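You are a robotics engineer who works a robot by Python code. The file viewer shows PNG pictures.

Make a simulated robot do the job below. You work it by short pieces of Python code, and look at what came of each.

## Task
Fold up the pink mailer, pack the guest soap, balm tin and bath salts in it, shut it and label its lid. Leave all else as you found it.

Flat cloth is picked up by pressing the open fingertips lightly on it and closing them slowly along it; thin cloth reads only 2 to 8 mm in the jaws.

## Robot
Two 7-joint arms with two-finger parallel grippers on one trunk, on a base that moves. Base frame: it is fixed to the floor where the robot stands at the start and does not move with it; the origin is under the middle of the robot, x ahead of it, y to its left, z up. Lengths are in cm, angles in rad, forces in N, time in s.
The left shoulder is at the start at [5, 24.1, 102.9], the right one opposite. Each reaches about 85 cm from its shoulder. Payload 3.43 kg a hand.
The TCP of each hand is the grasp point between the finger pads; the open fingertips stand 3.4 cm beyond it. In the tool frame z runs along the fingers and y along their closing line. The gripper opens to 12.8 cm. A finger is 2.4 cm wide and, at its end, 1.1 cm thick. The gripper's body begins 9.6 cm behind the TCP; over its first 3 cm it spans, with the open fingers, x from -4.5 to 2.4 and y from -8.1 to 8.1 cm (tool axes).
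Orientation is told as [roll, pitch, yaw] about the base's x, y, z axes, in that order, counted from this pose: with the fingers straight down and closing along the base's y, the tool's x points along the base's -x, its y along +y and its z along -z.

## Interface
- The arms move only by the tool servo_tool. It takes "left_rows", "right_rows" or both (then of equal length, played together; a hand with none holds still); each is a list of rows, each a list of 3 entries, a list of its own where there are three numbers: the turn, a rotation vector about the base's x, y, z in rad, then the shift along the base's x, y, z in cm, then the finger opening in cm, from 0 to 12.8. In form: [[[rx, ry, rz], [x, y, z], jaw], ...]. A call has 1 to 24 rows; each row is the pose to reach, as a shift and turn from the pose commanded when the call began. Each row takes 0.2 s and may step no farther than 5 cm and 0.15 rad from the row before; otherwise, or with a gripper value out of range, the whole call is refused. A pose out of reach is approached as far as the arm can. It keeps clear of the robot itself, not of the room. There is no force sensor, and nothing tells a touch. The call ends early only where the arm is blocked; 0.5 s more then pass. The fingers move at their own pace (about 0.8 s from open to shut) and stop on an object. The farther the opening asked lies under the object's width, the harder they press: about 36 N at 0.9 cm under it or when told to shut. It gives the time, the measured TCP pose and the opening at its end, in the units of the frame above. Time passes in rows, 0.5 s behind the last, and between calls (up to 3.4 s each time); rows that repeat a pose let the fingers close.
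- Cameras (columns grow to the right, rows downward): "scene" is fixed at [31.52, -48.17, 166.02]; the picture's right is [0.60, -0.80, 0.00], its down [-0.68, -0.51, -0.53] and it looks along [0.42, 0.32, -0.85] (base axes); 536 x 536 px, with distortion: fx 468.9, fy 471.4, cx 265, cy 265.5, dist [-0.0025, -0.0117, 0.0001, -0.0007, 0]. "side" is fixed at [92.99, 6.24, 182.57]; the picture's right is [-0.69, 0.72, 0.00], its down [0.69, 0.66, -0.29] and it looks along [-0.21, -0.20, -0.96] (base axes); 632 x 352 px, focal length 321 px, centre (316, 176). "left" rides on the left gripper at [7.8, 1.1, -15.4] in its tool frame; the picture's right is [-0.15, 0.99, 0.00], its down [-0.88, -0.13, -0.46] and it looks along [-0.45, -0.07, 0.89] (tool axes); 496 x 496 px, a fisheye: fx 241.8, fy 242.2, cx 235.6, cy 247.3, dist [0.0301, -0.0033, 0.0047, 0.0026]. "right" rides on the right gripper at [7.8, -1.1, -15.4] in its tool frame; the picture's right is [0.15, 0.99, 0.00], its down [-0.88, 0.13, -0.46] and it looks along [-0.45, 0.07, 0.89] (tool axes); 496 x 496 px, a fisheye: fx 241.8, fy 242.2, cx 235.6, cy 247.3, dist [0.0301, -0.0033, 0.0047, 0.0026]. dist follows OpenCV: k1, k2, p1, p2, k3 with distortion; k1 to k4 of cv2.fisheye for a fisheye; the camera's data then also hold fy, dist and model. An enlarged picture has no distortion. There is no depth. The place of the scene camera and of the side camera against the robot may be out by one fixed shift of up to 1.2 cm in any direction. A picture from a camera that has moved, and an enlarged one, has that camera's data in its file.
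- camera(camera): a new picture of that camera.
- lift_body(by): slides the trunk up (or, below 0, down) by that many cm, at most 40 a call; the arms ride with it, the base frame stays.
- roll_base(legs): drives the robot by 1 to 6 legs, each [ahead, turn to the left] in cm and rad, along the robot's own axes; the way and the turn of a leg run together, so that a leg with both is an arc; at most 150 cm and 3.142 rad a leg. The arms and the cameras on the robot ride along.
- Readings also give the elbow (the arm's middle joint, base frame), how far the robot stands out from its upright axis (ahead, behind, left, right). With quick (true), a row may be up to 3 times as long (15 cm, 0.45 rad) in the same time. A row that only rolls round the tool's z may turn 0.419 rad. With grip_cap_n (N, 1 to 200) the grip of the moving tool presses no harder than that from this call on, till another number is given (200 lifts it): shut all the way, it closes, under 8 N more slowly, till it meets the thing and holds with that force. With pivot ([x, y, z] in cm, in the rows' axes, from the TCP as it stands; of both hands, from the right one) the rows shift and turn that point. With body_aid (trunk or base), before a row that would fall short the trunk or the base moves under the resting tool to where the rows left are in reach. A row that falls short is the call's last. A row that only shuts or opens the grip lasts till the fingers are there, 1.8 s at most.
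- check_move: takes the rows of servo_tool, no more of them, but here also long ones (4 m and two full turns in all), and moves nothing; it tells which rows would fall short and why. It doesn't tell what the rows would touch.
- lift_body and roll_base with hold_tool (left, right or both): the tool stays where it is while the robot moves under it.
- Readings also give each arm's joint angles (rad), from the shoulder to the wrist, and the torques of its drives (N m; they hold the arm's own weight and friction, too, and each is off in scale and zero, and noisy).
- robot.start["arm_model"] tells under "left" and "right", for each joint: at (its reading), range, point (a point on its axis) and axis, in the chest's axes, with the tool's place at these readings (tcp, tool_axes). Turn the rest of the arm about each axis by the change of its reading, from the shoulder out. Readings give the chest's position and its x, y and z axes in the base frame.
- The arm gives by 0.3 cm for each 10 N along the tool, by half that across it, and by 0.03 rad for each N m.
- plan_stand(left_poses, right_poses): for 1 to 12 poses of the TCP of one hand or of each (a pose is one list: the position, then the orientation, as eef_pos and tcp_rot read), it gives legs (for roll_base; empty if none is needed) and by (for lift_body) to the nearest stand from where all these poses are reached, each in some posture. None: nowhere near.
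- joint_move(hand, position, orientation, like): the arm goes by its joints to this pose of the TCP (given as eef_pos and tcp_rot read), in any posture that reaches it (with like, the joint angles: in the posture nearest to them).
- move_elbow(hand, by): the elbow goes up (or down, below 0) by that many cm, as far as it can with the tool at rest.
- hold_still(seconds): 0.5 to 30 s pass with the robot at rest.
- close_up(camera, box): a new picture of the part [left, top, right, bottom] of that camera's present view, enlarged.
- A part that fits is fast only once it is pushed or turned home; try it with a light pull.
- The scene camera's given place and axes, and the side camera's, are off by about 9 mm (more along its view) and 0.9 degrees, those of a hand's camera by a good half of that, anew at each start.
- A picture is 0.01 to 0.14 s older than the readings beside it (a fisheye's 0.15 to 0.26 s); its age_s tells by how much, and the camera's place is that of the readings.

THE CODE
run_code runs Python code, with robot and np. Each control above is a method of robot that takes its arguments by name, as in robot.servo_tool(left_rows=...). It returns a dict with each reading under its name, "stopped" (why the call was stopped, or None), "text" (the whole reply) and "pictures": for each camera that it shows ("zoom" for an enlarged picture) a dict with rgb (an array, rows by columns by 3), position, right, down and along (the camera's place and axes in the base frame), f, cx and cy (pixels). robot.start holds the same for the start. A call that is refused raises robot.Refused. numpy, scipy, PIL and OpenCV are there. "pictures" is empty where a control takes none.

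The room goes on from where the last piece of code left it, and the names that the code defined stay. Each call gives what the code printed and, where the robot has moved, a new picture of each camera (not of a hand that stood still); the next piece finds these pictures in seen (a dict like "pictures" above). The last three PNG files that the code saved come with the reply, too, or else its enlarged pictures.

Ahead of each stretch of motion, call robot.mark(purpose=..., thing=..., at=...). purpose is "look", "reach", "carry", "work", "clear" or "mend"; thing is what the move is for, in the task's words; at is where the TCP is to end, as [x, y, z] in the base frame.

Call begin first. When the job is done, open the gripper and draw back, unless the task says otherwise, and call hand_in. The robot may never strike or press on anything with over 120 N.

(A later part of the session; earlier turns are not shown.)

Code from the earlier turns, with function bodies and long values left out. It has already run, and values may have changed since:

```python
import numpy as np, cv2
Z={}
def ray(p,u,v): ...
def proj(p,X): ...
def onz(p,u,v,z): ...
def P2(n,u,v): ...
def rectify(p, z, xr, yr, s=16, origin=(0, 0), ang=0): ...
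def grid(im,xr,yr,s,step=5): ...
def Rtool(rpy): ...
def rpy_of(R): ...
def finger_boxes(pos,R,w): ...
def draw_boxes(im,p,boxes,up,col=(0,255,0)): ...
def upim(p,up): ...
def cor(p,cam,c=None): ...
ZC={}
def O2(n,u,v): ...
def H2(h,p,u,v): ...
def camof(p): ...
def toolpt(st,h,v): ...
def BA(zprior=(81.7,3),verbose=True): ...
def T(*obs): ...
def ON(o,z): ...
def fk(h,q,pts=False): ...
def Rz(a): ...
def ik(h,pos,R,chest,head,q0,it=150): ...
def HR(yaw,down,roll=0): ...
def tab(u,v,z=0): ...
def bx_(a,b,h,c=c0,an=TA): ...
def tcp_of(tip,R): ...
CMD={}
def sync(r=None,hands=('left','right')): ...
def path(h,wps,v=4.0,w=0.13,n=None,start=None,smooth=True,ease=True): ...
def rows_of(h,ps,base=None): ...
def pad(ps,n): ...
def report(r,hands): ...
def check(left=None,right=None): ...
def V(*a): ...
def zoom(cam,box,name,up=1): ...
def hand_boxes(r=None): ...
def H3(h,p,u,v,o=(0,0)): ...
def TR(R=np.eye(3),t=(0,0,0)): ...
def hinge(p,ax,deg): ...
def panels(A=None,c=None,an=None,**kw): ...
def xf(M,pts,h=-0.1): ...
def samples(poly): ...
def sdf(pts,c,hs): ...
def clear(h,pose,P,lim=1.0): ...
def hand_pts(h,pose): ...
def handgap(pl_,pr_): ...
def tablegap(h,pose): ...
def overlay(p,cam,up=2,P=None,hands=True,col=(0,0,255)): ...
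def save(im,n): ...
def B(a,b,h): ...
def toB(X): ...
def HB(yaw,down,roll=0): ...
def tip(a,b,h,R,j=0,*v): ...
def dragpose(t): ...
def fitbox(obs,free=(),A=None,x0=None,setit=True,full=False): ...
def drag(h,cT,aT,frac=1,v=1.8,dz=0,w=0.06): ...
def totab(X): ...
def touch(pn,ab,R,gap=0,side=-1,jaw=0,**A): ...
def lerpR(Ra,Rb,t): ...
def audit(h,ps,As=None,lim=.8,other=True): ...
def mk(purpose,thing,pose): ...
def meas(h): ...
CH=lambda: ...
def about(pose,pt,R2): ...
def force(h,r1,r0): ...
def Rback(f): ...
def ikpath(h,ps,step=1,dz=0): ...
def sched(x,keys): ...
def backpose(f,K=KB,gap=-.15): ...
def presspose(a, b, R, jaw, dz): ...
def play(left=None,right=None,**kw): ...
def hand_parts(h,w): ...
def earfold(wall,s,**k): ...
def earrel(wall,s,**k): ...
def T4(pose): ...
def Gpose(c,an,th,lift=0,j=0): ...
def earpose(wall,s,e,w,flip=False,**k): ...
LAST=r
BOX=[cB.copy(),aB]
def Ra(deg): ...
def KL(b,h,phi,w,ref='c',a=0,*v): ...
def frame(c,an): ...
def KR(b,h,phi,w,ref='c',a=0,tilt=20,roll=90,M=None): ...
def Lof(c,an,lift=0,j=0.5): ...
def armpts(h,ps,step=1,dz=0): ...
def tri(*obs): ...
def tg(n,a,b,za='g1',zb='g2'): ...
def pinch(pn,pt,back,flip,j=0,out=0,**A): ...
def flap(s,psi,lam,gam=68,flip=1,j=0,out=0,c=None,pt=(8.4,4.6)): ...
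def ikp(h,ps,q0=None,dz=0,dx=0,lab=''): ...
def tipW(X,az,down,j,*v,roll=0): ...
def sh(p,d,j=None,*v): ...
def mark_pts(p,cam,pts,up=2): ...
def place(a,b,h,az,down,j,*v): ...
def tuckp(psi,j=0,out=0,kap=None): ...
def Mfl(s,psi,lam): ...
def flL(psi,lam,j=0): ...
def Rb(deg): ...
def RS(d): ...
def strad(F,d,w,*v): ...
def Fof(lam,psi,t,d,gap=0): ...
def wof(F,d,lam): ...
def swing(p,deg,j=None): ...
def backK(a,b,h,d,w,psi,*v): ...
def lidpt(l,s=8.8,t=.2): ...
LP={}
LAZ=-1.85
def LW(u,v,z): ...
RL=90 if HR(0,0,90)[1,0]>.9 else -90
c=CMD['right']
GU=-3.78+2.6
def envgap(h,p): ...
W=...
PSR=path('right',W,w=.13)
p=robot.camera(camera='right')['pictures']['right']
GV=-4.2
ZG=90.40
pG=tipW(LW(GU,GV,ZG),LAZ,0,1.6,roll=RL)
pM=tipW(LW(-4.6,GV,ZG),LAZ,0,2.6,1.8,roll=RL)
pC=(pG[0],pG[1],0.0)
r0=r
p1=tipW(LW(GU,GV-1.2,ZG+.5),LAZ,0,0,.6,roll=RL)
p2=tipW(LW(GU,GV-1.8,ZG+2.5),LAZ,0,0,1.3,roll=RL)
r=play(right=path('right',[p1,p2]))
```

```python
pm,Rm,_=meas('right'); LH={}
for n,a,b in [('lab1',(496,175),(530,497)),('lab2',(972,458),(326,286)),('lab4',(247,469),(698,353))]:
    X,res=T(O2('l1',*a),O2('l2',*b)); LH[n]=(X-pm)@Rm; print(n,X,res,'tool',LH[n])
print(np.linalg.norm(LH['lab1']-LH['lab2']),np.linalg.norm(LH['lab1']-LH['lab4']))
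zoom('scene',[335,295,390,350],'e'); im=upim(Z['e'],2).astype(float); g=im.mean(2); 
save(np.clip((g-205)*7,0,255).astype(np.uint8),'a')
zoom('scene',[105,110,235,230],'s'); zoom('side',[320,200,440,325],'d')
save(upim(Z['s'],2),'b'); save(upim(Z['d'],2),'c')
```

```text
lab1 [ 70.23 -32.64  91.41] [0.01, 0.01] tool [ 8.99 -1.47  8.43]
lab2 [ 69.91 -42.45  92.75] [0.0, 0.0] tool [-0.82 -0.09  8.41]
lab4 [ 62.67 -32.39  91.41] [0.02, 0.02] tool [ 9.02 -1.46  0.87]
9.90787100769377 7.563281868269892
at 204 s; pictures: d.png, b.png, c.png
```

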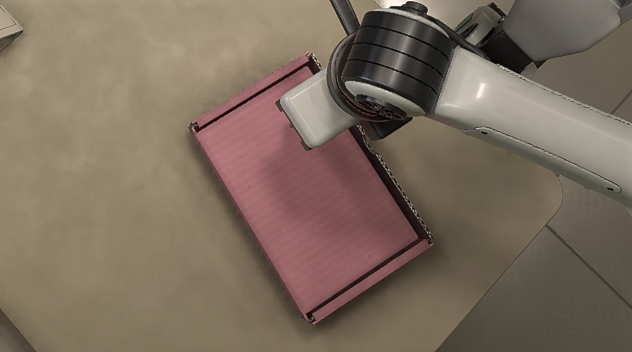

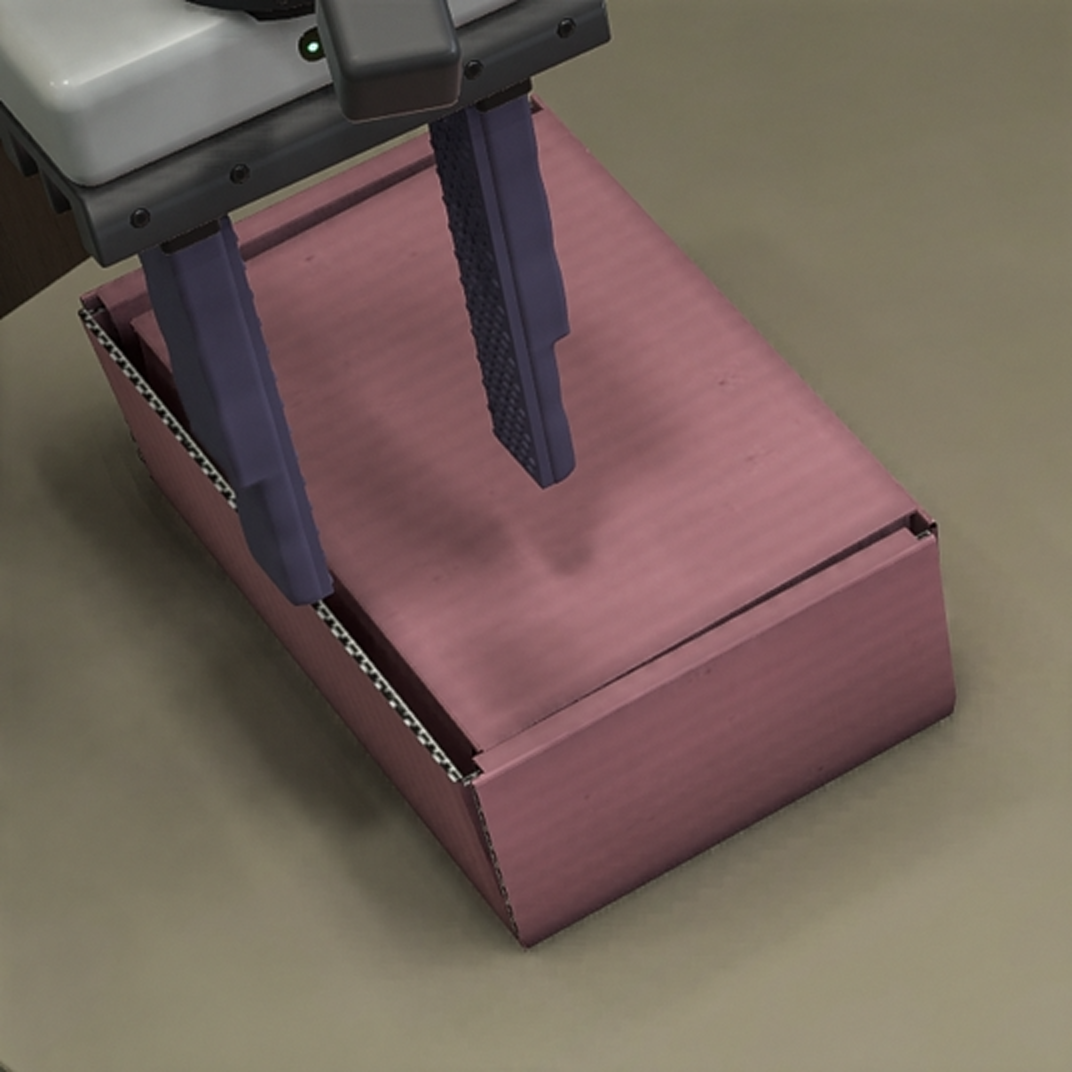

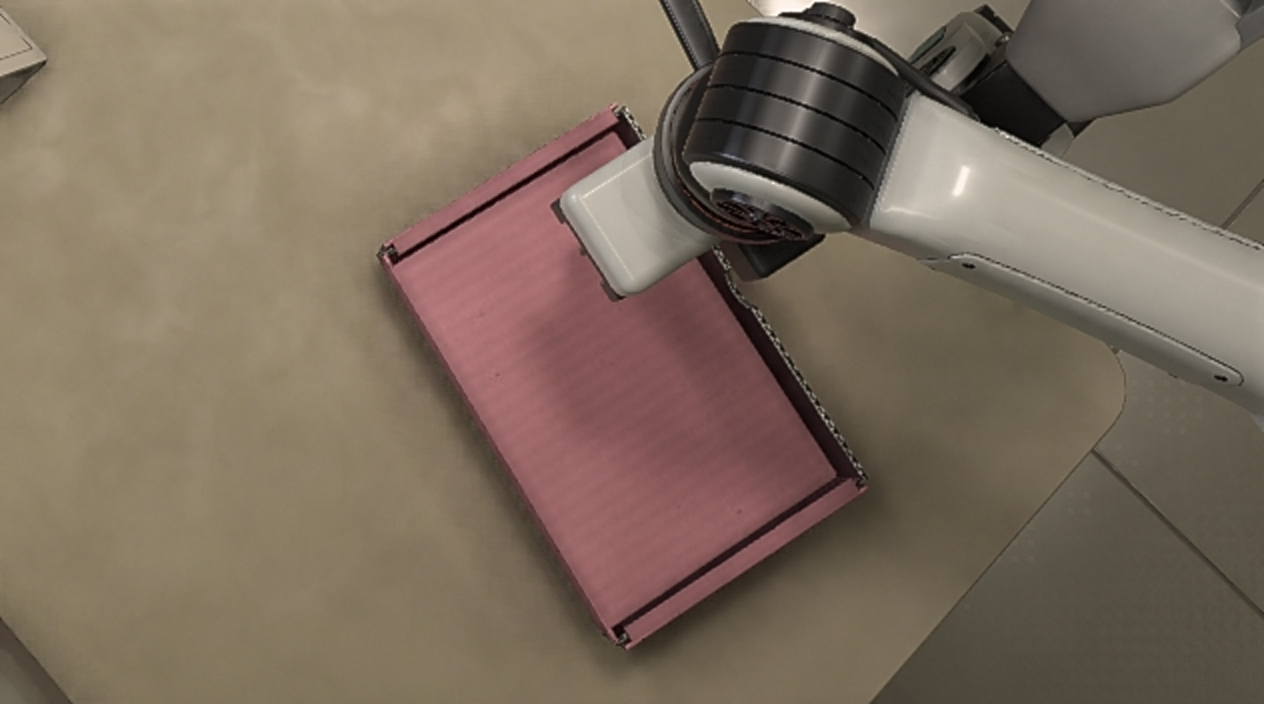

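```python
for n,a,b in [('lidFL',(133,321),(836,474)),('lidFR',(484,753),(620,132)),('lidBR',(917,509),(393,268)),('lidBL',(543,108),(608,626)),('rimFL',(83,298),(866,490)),('rimFR',(480,778),(615,103)),('rimBR',(935,535),(384,246)),('rimBL',(520,92),(626,648))]:
    X,res=T(O2('s',*a),O2('d',*b)); print(n,toB(X).round(2),res)
zoom('scene',[315,295,390,360],'e'); im=upim(Z['e'],2).astype(float); g=cv2.GaussianBlur(im.mean(2),(0,0),2); m=np.median(g[g>180]); print(m)
save(np.clip((g-m)*14+128,0,255).astype(np.uint8),'a')
zoom('right',[215,100,275,230],'r'); save(upim(Z['r'],2),'b')
```

```text
lidFL [-6.18  9.81  6.48] [0.0, 0.0]
lidFR [-6.46 -9.5   6.46] [0.15, 0.15]
lidBR [ 7.1  -9.64  6.8 ] [0.02, 0.02]
lidBL [7.2  9.69 6.98] [0.07, 0.07]
rimFL [-6.93 11.12  6.79] [0.02, 0.02]
rimFR [ -7.04 -10.79   7.1 ] [0.02, 0.02]
rimBR [  6.92 -10.79   6.89] [0.02, 0.02]
rimBL [ 7.05 10.93  6.8 ] [0.01, 0.01]
227.83916360362895
at 204 s; pictures: a.png, r.png, b.png
```

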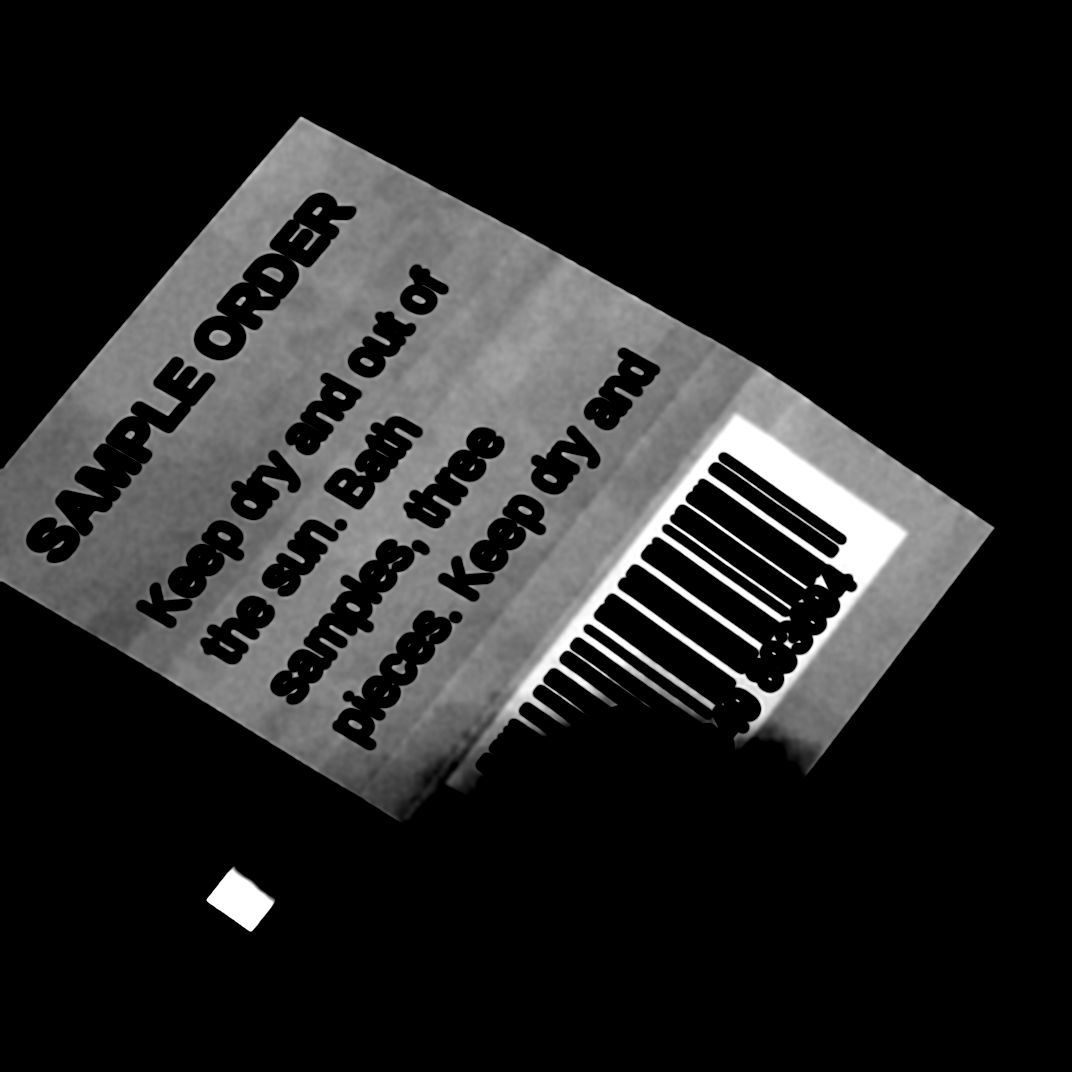

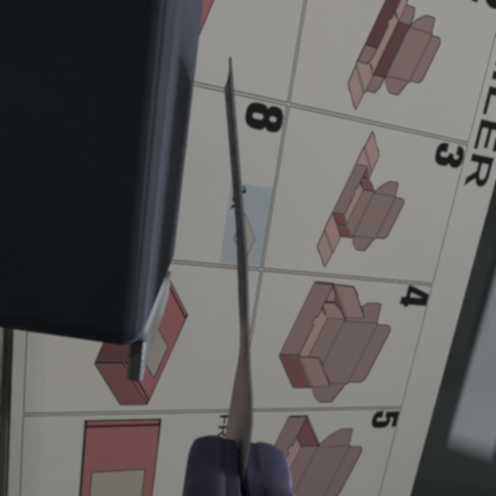

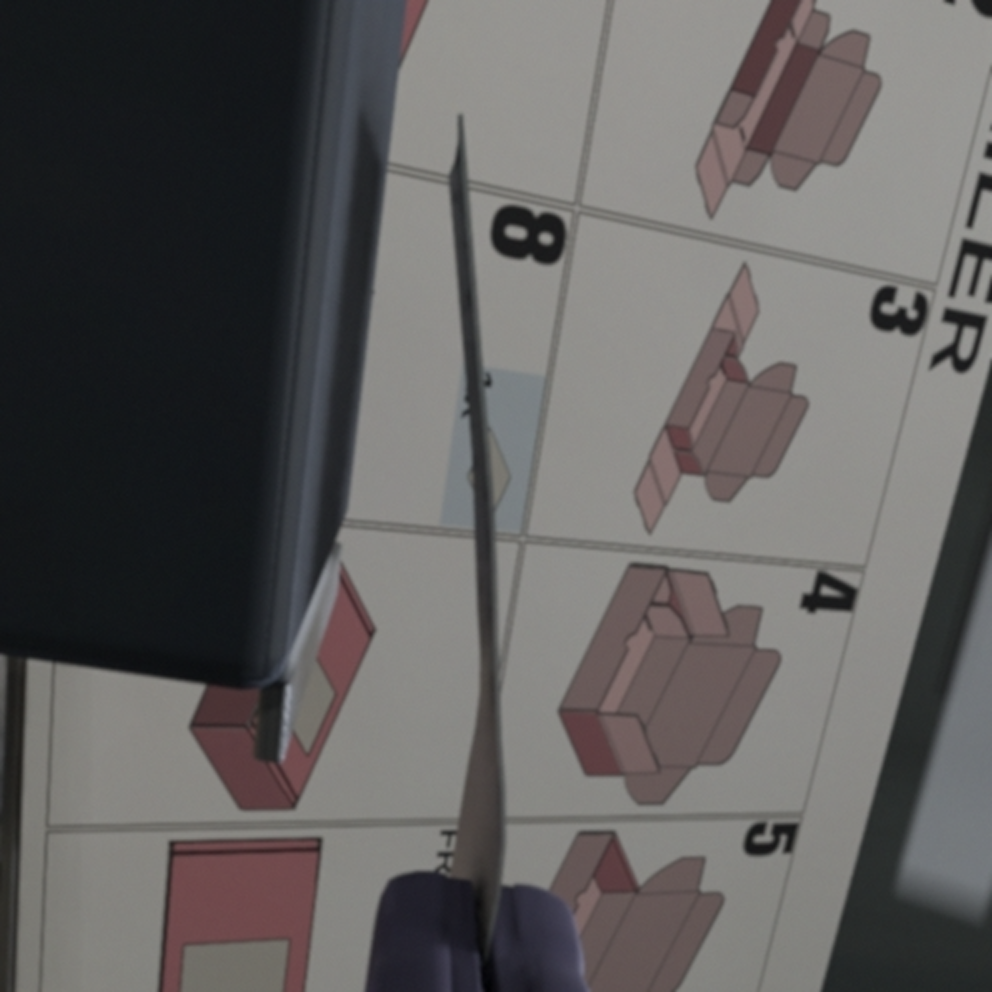

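```python
def RP(a,b,h,phi=16,j=0,*v,az=90,down=0):
    R=HB(az,down,RL-phi); return (B(a,b,h),R,j)+v
t=RP(3.5,-6.6,10.39)
print('tool x',t[1][:,0].round(2))
if t[1][2,0]>0:
    def RP(a,b,h,phi=16,j=0,*v,az=90,down=0):
        R=HB(az,down,RL+phi); return (B(a,b,h),R,j)+v
    SG=1
else: SG=-1
t=RP(3.5,-6.6,10.39); print(SG,[toB(t[0]+t[1]@LH[k]).round(2) for k in LH])
def LPz(a,b,h,d,j=0,*v): return tip(a,b,h,RS(d),j,*v)
hv=RP(3.5,-6.6,13.0)
W=[tipW((66,-39,97.5),1,3,0,3.5,roll=RL),
   tipW((70.5,-25,100.5),17,9,0,4.6,roll=RL+SG*3),
   tipW((77.5,-6,100.5),46,9,0,4.6,roll=RL+SG*9),
   tipW((80,8,98.5),68,5,0,4.0,roll=RL+SG*14),
   hv+(2.5,)]
PSR=path('right',W,w=.12)
lw=LPz(-7.5,-1.5,16.0,12,0)
PSL=path('left',[lw],n=8)
PSL=pad([CMD['left']]*4+PSL,len(PSR))
q=np.array(LAST['right_joint angles']); ch,hd=CH()
for i,p in enumerate(PSR):
    q,e,P_,mg=ik('right',p[0],p[1],ch,hd,q,it=40)
    lb=np.array([p[0]+p[1]@LH[k] for k in LH]); Y=(lb-PSL[i][0])@PSL[i][1]
    dl=min(sdf(Y,c_,hs).min() for c_,hs in hand_parts('left',PSL[i][2]).values())
    print(i,(p[0]+3.4*p[1][:,2]).round(1),envgap('right',p),'lab z',lb[:,2].min().round(1),'lab-left',round(dl,1),handgap(PSL[i],p)[0],round(e,1),round(mg,2),P_[3].round(0),P_[5].round(0))
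for t in [RP(3.5,-6.6,10.39),RP(3.95,-6.6,9.3),RP(3.95,-6.6,9.7,16,.8)]:
    q,e,P_,mg=ik('right',t[0],t[1],ch,hd,q,it=40); print(envgap('right',t),clear('right',t,panels(),1.0)[:3],e,mg,P_[3].round(0),P_[5].round(0),handgap(LPz(-3.2,-2,6.5,2),t))
print(q.round(2))
check(left=PSL,right=PSR)
```

```text
tool x [-0.93  0.25 -0.28]
-1 [array([-4.74,  1.83,  6.5 ]), array([ 4.31,  1.81, 10.53]), array([-4.76, -5.73,  6.5 ])]
0 [ 65.2 -41.   94.8] {'printer': (3.5, 'fing-'), 'table': (6.71, 'body')} lab z 93.2 lab-left 39.8 43.2 0.0 0.21 [ 12. -26.  92.] [ 38. -41.  95.]
1 [ 65.9 -39.2  97.4] {'printer': (5.6, 'fing-'), 'table': (9.49, 'body')} lab z 95.6 lab-left 37.0 40.9 0.0 0.28 [ 12. -27.  95.] [ 39. -40.  99.]
2 [ 67.  -36.   98.8] {'printer': (7.1, 'fing-'), 'table': (11.22, 'body')} lab z 96.8 lab-left 33.3 38.8 0.0 0.35 [ 12. -29.  97.] [ 40. -39. 101.]
3 [ 68.4 -31.4  99.9] {'printer': (6.5, 'body'), 'table': (12.65, 'body')} lab z 97.6 lab-left 28.6 35.3 0.0 0.43 [ 13. -30.  99.] [ 42. -36. 103.]
4 [ 70.  -26.5 100.5] {'printer': (6.2, 'body'), 'table': (13.63, 'body')} lab z 97.9 lab-left 24.9 31.0 0.0 0.44 [ 14. -32. 102.] [ 44. -34. 104.]
5 [ 71.5 -22.3 100.5] {'printer': (5.8, 'body'), 'table': (13.73, 'body')} lab z 97.7 lab-left 22.7 28.1 0.0 0.43 [ 17. -33. 103.] [ 47. -32. 105.]
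6 [ 73.1 -18.1 100.5] {'printer': (5.7, 'body'), 'table': (13.66, 'body')} lab z 97.5 lab-left 21.3 25.7 0.0 0.35 [ 20. -34. 104.] [ 49. -30. 105.]
7 [ 74.8 -14.  100.5] {'printer': (6.2, 'body'), 'table': (13.61, 'body')} lab z 97.3 lab-left 18.3 23.8 0.0 0.05 [ 23. -35. 107.] [ 53. -29. 105.]
8 [ 76.3 -10.  100.5] {'printer': (6.9, 'body'), 'table': (13.6, 'body')} lab z 97.1 lab-left 15.3 22.5 2.4 0.0 [ 27. -35. 108.] [ 56. -27. 105.]
9 [ 77.5  -6.  100.5] {'printer': (8.1, 'body'), 'table': (13.61, 'body')} lab z 96.9 lab-left 12.6 21.1 0.0 0.27 [ 30. -35. 105.] [ 59. -25. 105.]
10 [ 78.4  -1.9 100.3] {'printer': (9.7, 'body'), 'table': (13.11, 'body')} lab z 96.6 lab-left 10.0 18.5 0.0 0.63 [ 34. -32.  98.] [ 62. -23. 104.]
11 [79.2  2.2 99.8] {'printer': (8.9, 'wrist'), 'table': (12.26, 'body')} lab z 96.0 lab-left 7.3 15.5 0.0 0.75 [ 38. -28.  93.] [ 65. -20. 103.]
12 [79.8  6.  99. ] {'printer': (8.5, 'wrist'), 'table': (11.25, 'body')} lab z 95.1 lab-left 5.3 12.6 0.0 0.85 [ 41. -24.  90.] [ 68. -18. 102.]
13 [80.1  8.8 98.2] {'printer': (8.4, 'wrist'), 'table': (10.15, 'body')} lab z 94.2 lab-left 5.1 10.6 0.0 0.89 [ 43. -20.  88.] [ 70. -16. 100.]
14 [80.5 11.1 97.2] {'printer': (8.4, 'wrist'), 'table': (8.69, 'body')} lab z 93.3 lab-left 5.8 9.5 0.0 0.8 [ 44. -17.  87.] [ 72. -14.  98.]
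15 [80.7 13.  95.9] {'printer': (9.1, 'wrist'), 'table': (6.98, 'body')} lab z 92.0 lab-left 7.0 9.0 0.0 0.72 [ 45. -15.  86.] [ 73. -13.  96.]
16 [80.8 13.6 95.3] {'printer': (9.6, 'wrist'), 'table': (6.16, 'body')} lab z 91.4 lab-left 7.6 8.9 0.0 0.69 [ 45. -14.  86.] [ 74. -12.  95.]
{'printer': (9.5, 'wrist'), 'table': (3.55, 'body')} [] 2.8775777745085917e-14 0.6735922625805626 [ 45. -14.  85.] [ 74. -12.  93.] (3.8, 'fing-', 'tip+')
{'printer': (9.5, 'wrist'), 'table': (2.46, 'body')} [(0.54, 'fing-', 'oR'), (0.54, 'fing-', 'rR'), (0.55, 'fing-', 'iR')] 2.996138573762162e-14 0.6608930050328292 [ 45. -13.  85.] [ 74. -13.  92.] (4.3, 'fing-', 'tip+')
{'printer': (9.5, 'wrist'), 'table': (2.86, 'body')} [(0.55, 'fing-', 'iR'), (0.55, 'fing-', 'oR'), (0.55, 'fing-', 'rR')] 3.259127459715114e-14 0.6612438602530177 [ 45. -13.  85.] [ 74. -13.  92.] (4.2, 'fing-', 'tip+')
[ 0.61  0.26 -0.23  1.3   1.83 -1.26  0.02]
17 rows: right hand would fall short: row 9, 10, 11, 12, 13, 14, 15, 16, 17 (row 9: joint 3, 5 at its end (1 is at the shoulder); short by 2.0 cm and 0.052 rad; another posture of the arm reaches the last pose; with body_aid the robot looks for a place from which the rows are in reach)
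at 204 s; pictures: scene, side
```

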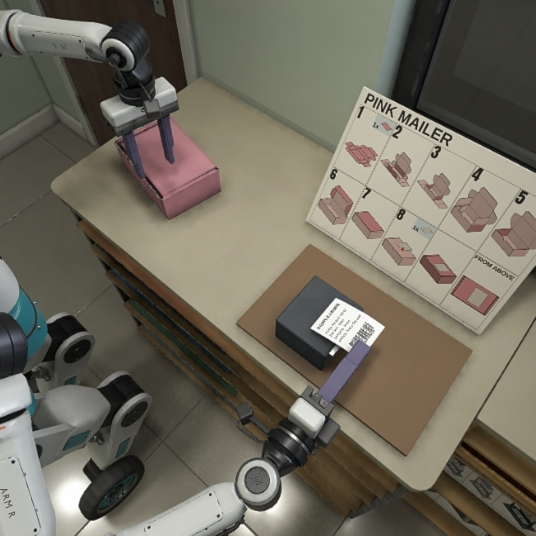

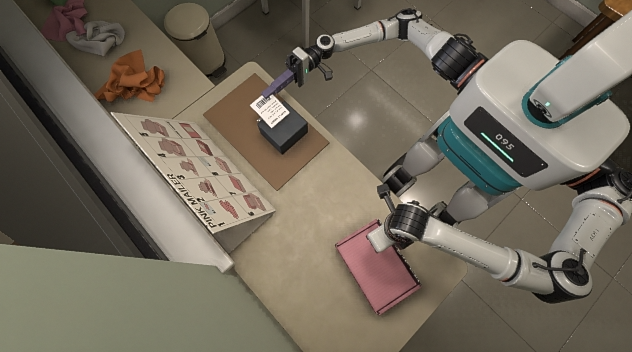

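```python
def mkpath(wl):
    W=[tipW(X,az,dn,0,v,roll=RL+SG*ph) for X,az,dn,ph,v in wl]+[hv+(2.5,)]
    return path('right',W,w=.12)
VAR={
'rev':[((63,-38,96.5),3,3,0,3.5),((71,-16,98.5),31,15,0,4.6),((80,0,97),55,20,6,4.6),((80.5,9,97),68,8,13,4)],
'rev2':[((64,-38,97),3,4,0,3.5),((69,-22,99),22,15,3,4.6),((76,-5,99),45,18,9,4.6),((80,8,98),66,8,14,4)],
'flat':[((65,-39,98),1,0,0,3.5),((70,-25,101),17,0,3,4.6),((77,-6,101),46,0,9,4.6),((80,8,99),68,0,14,4)],
'near':[((62,-38,97),5,3,0,3.5),((62,-22,99.5),30,6,4,4.6),((70,-3,99),55,6,10,4.6),((78,9,97.5),70,3,15,4)],
'straight':[((66,-38,97.5),0,3,0,3.5),((72,-22,100),8,9,3,4.6),((79,-4,100),30,9,9,4.6),((81,8,98.5),58,5,14,4)],
'roll':[((66,-39,97.5),1,3,3,3.5),((70.5,-25,101),17,9,14,4.6),((77.5,-6,101),46,9,20,4.6),((80,8,98.5),68,5,18,4)],
'steep':[((66,-39,96.5),1,6,0,3.5),((70.5,-25,98),17,25,3,4.6),((77.5,-6,98),46,28,9,4.6),((80,8,97.5),68,12,14,4)],
}
PV={}
for k,wl in VAR.items():
    PV[k]=mkpath(wl); print(k,min(envgap('right',p)['printer'] for p in PV[k]),end=' ')
    r=check(right=PV[k]+[RP(3.95,-6.6,9.3)])
print([k for k in r.keys()])
```

```text
rev (3.0, 'fing-') 19 rows: every row is in reach
rev2 (3.2, 'fing-') 18 rows: every row is in reach
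flat (3.6, 'fing-') 19 rows: right hand would fall short: row 8, 9, 10, 11, 12, 13, 14, 15, 16, 17, 18, 19 (row 8: joint 3, 5 at its end (1 is at the shoulder); short by 0.7 cm and 0.017 rad; another posture of the arm reaches the last pose; with body_aid the robot looks for a place from which the rows are in reach)
near (3.2, 'fing-') 19 rows: right hand would fall short: row 11, 12, 13, 14, 15, 16, 17, 18, 19 (row 11: joint 3, 5 at its end (1 is at the shoulder); short by 3.7 cm and 0.087 rad; another posture of the arm reaches the last pose; with body_aid the robot looks for a place from which the rows are in reach)
straight (3.3, 'fing-') 19 rows: right hand would fall short: row 17, 18, 19 (row 17: joint 1, 2 at its end (1 is at the shoulder); short by 1.7 cm and 0.07 rad; another posture of the arm reaches the last pose; with body_aid the robot looks for a place from which the rows are in reach)
roll (3.5, 'fing-') 18 rows: right hand would fall short: row 9, 10, 11, 12, 13, 14, 15, 16, 17, 18 (row 9: joint 3, 5 at its end (1 is at the shoulder); short by 1.9 cm and 0.052 rad; another posture of the arm reaches the last pose; with body_aid the robot looks for a place from which the rows are in reach)
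steep (3.4, 'fing-') 19 rows: every row is in reach
['stopped', 'text', 'every row is in reach', 'pictures']
at 204 s; pictures: scene, side
```

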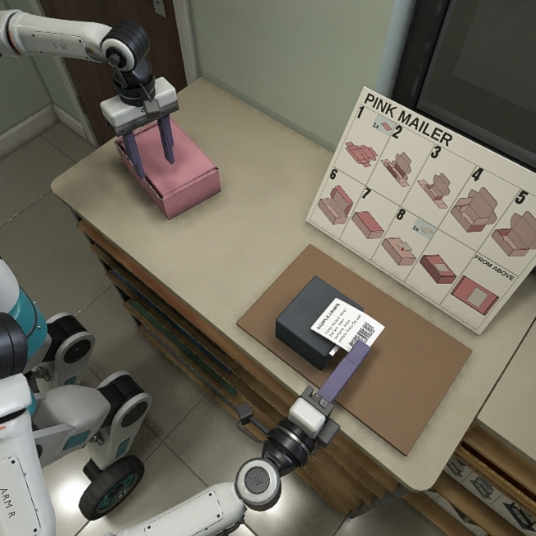

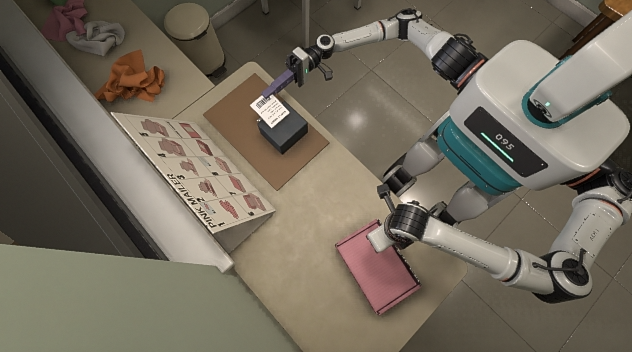

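```python
PSR=mkpath([((63.5,-38,97),3,3,0,3.5),((71,-16,99),31,15,1,4.6),((79.7,0,98),55,19,7,4.6),((80.5,9,97.8),68,8,13,4)])
PSL=pad([CMD['left']]*4+path('left',[lw],n=8),len(PSR))
worst=[99,99,99]
for i,p in enumerate(PSR):
    lb=np.array([p[0]+p[1]@LH[k] for k in LH]); Y=(lb-PSL[i][0])@PSL[i][1]
    dl=min(sdf(Y,c_,hs).min() for c_,hs in hand_parts('left',PSL[i][2]).values())
    worst=np.minimum(worst,[lb[:,2].min(),dl,envgap('right',p)['printer'][0]])
print(worst)
r=check(left=PSL,right=PSR)
if r['every row is in reach'] and worst[0]>91.3 and worst[1]>2:
    mk('carry','label',PSR[-1])
    r=play(left=PSL,right=PSR); print(r['stopped'],r['right_elbow'])
    zoom('scene',[115,100,245,230],'s'); zoom('side',[320,200,440,325],'d')
    p=robot.camera(camera='left')['pictures']['left']; Z['L']=p; ZC['L']='left'
    save(upim(Z['s'],2),'a'); save(upim(Z['d'],2),'b'); save(upim(p,2),'c')
```

```text
[91.39  5.72  3.1 ]
18 rows: every row is in reach
at 204 s; pictures: scene, side
```

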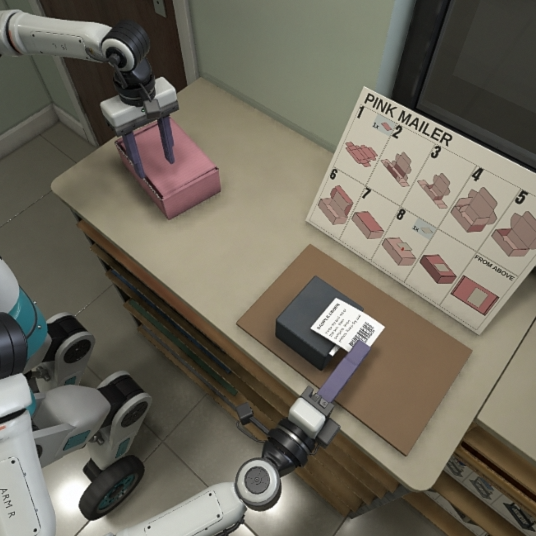

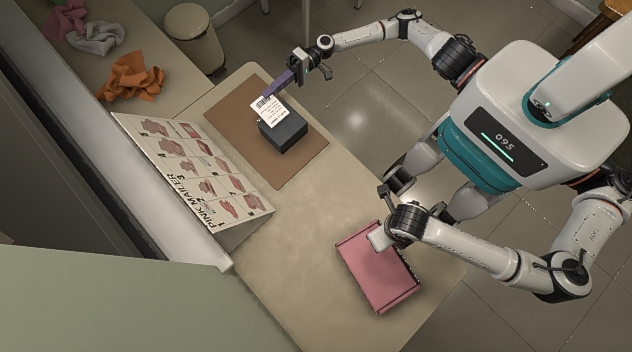

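```python
print(repr(r['every row is in reach']),worst)
if 'every row is in reach' in r['text'] and 'short' not in r['text']:
    mk('carry','label',PSR[-1])
    r=play(left=PSL,right=PSR); print(r['stopped'],r['right_elbow'])
    zoom('scene',[115,100,245,230],'s'); zoom('side',[320,200,440,325],'d')
    p=robot.camera(camera='left')['pictures']['left']; Z['L']=p; ZC['L']='left'
    save(upim(Z['s'],2),'a'); save(upim(Z['d'],2),'b'); save(upim(p,2),'c')
```

```text
'' [91.39  5.72  3.1 ]
t 207.9 rows 18
left tcp [ 69.88  18.35 101.24] dev [-0.03 -0.   -0.37] rotdev [-0.3 -0.1  0.2] w 0.03 q [ 1.98  0.32 -1.58  1.65 -1.36  1.57 -0.41] tq [11.34  1.91  4.13 -2.88 -0.17 -0.28 -0.03]
right tcp [79.82 10.43 95.2 ] dev [-0.05  0.07 -0.08] rotdev [ 0.2  0.2 -0.2] w 0.04 q [ 0.91  0.66 -0.95  1.38  2.57 -0.85 -0.2 ] tq [13.45  2.68  4.98  4.37  0.93  0.01 -0.03]
None [45.75, -23.95, 94.21]
at 208 s; pictures: scene, right, left, side, a.png, b.png, c.png
```

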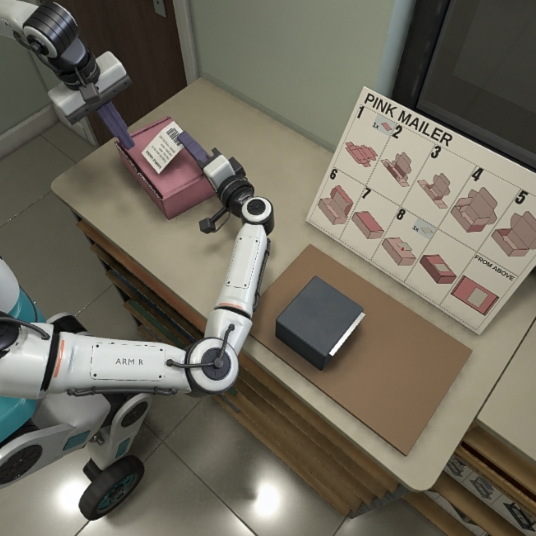

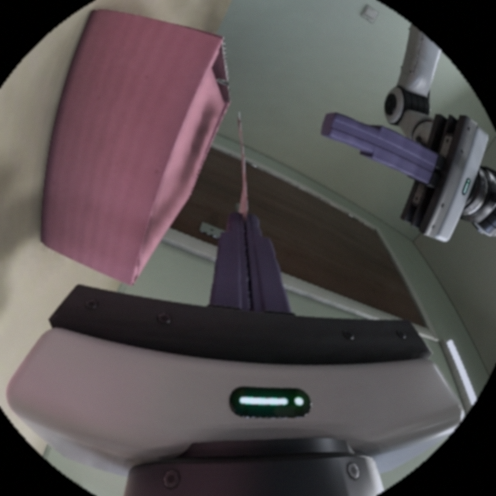

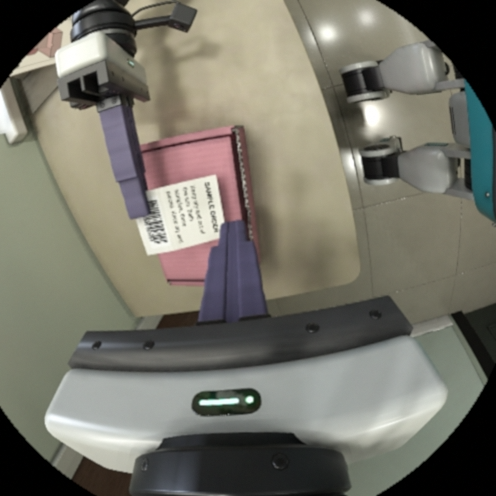

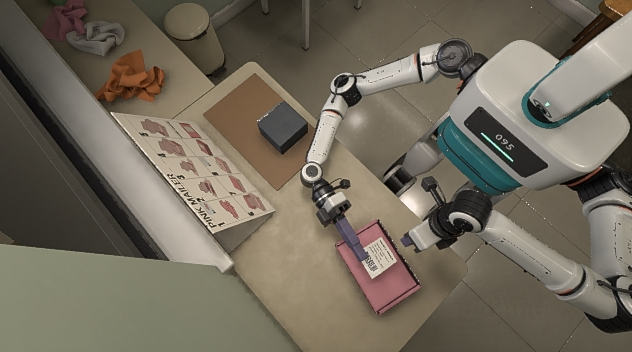

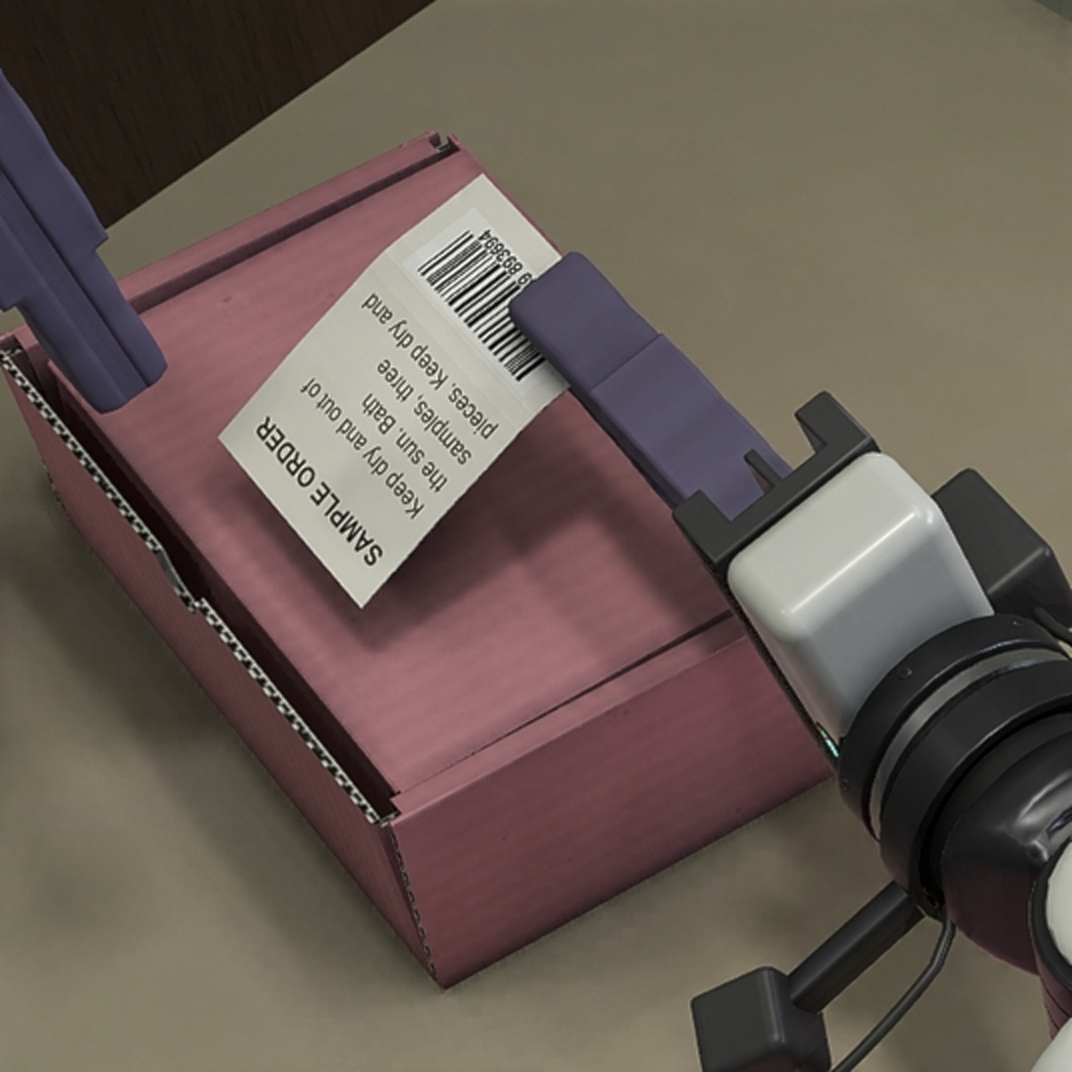

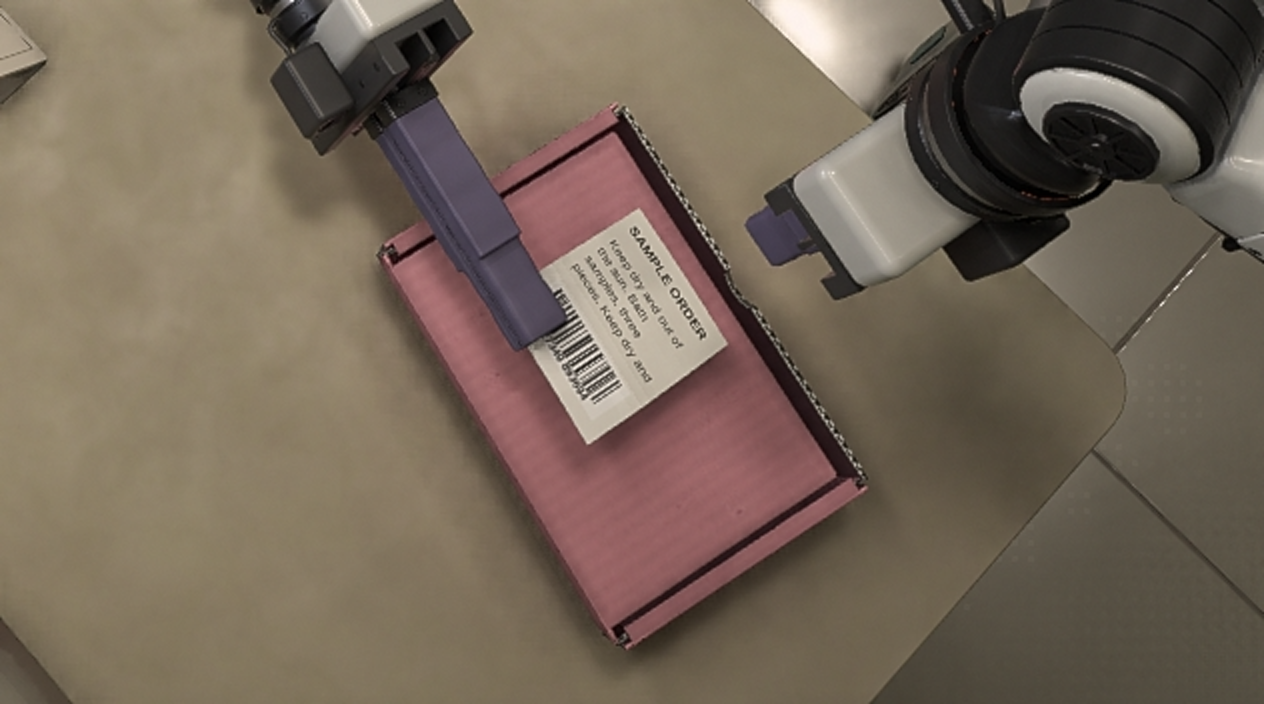

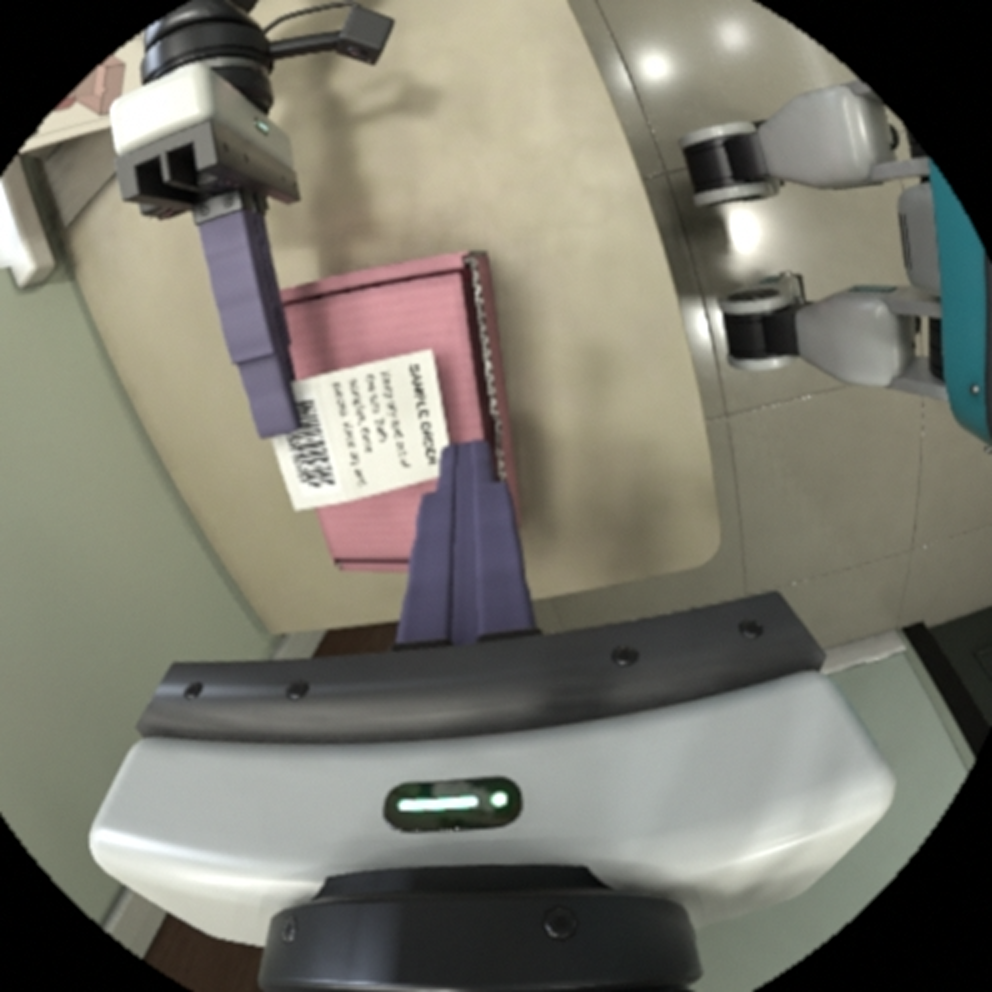

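```python
pm,Rm,_=meas('right'); C={}
for n,a,b in [('lab1',(219,438),(728,343)),('lab4',(362,607),(640,209)),('lab2',(485,174),(589,443))]:
    X,res=T(O2('s',*a),O2('d',*b)); C[n]=toB(X); print(n,toB(X).round(2),res,'tool',((X-pm)@Rm).round(2),'pred',toB(pm+Rm@LH[n]).round(2))
for n,a,b in [('lidFL',(48,361),(836,474)),('lidBL',(461,149),(608,626)),('rimFR',(397,820),(615,103)),('rimBL',(435,132),(626,648))]:
    X,res=T(O2('s',*a),O2('d',*b)); print(n,toB(X).round(2),res)
d=C['lab1']-C['lab4']; print('skew deg',np.degrees(np.arctan2(-d[0],d[1])), toB(pm))
```

```text
lab1 [-4.66  1.81  8.98] [0.01, 0.01] tool [ 8.89 -1.61  8.31] pred [-4.79  1.93  9.09]
lab4 [-4.66 -5.69  8.94] [0.0, 0.0] tool [ 8.88 -1.63  0.82] pred [-4.84 -5.63  9.07]
lab2 [ 4.33  1.74 13.14] [0.04, 0.04] tool [-0.88 -0.05  8.29] pred [ 4.28  1.87 13.08]
lidFL [-6.2   9.82  6.52] [0.03, 0.03]
lidBL [7.21 9.69 6.97] [0.07, 0.07]
rimFR [ -7.05 -10.78   7.08] [0.02, 0.02]
rimBL [ 7.03 10.94  6.83] [0.05, 0.05]
skew deg -0.02900101412109989 [ 3.44 -6.54 12.92]
at 208 s; pictures: none, as the robot has not moved
```

```python
PSR=path('right',[RP(3.41,-6.6,11.2,16,0,.7),RP(3.41,-6.6,10.6,16,0,.45),RP(3.74,-6.6,10.0,16,0,.45),RP(3.98,-6.6,9.4,16,0,.45)])
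PSL=path('left',[LPz(-4.4,-1.95,12,5,0),LPz(-3.3,-2,8.9,2,0)],n=len(PSR))
print(len(PSR),min(handgap(a,b)[0] for a,b in zip(PSL,PSR)))
mk('carry','label',PSR[-1]); r0=LAST
r=play(left=PSL,right=PSR); print(r['stopped'],r['right_elbow'],force('right',r,r0).round(1))
zoom('scene',[115,100,245,230],'s'); zoom('side',[320,200,440,325],'d'); zoom('right',[150,50,330,250],'r')
p=robot.camera(camera='left')['pictures']['left']; Z['L']=p; ZC['L']='left'
save(upim(Z['s'],2),'a'); save(upim(Z['d'],2),'b'); save(upim(Z['r'],2),'c')
```

```text
8 4.9
t 210.2 rows 8
left tcp [74.5  16.66 94.4 ] dev [ 0.1   0.05 -0.18] rotdev [-0.  -0.1 -0. ] w 0.03 q [ 1.82  0.17 -1.65  1.29 -1.35  1.58 -0.62] tq [13.27  2.46  3.97 -1.79  0.02 -0.22  0.01]
right tcp [80.21 10.16 91.58] dev [-0.12 -0.07 -0.1 ] rotdev [ 0.2  0.1 -0.2] w 0.04 q [ 0.8   0.58 -0.82  1.29  2.44 -0.94 -0.22] tq [13.06  2.13  4.55  5.38  1.01 -0.02 -0.04]
None [45.05, -21.33, 91.54] [0.1 1.9 0.2]
at 210 s; pictures: scene, right, left, side, a.png, b.png, c.png
```

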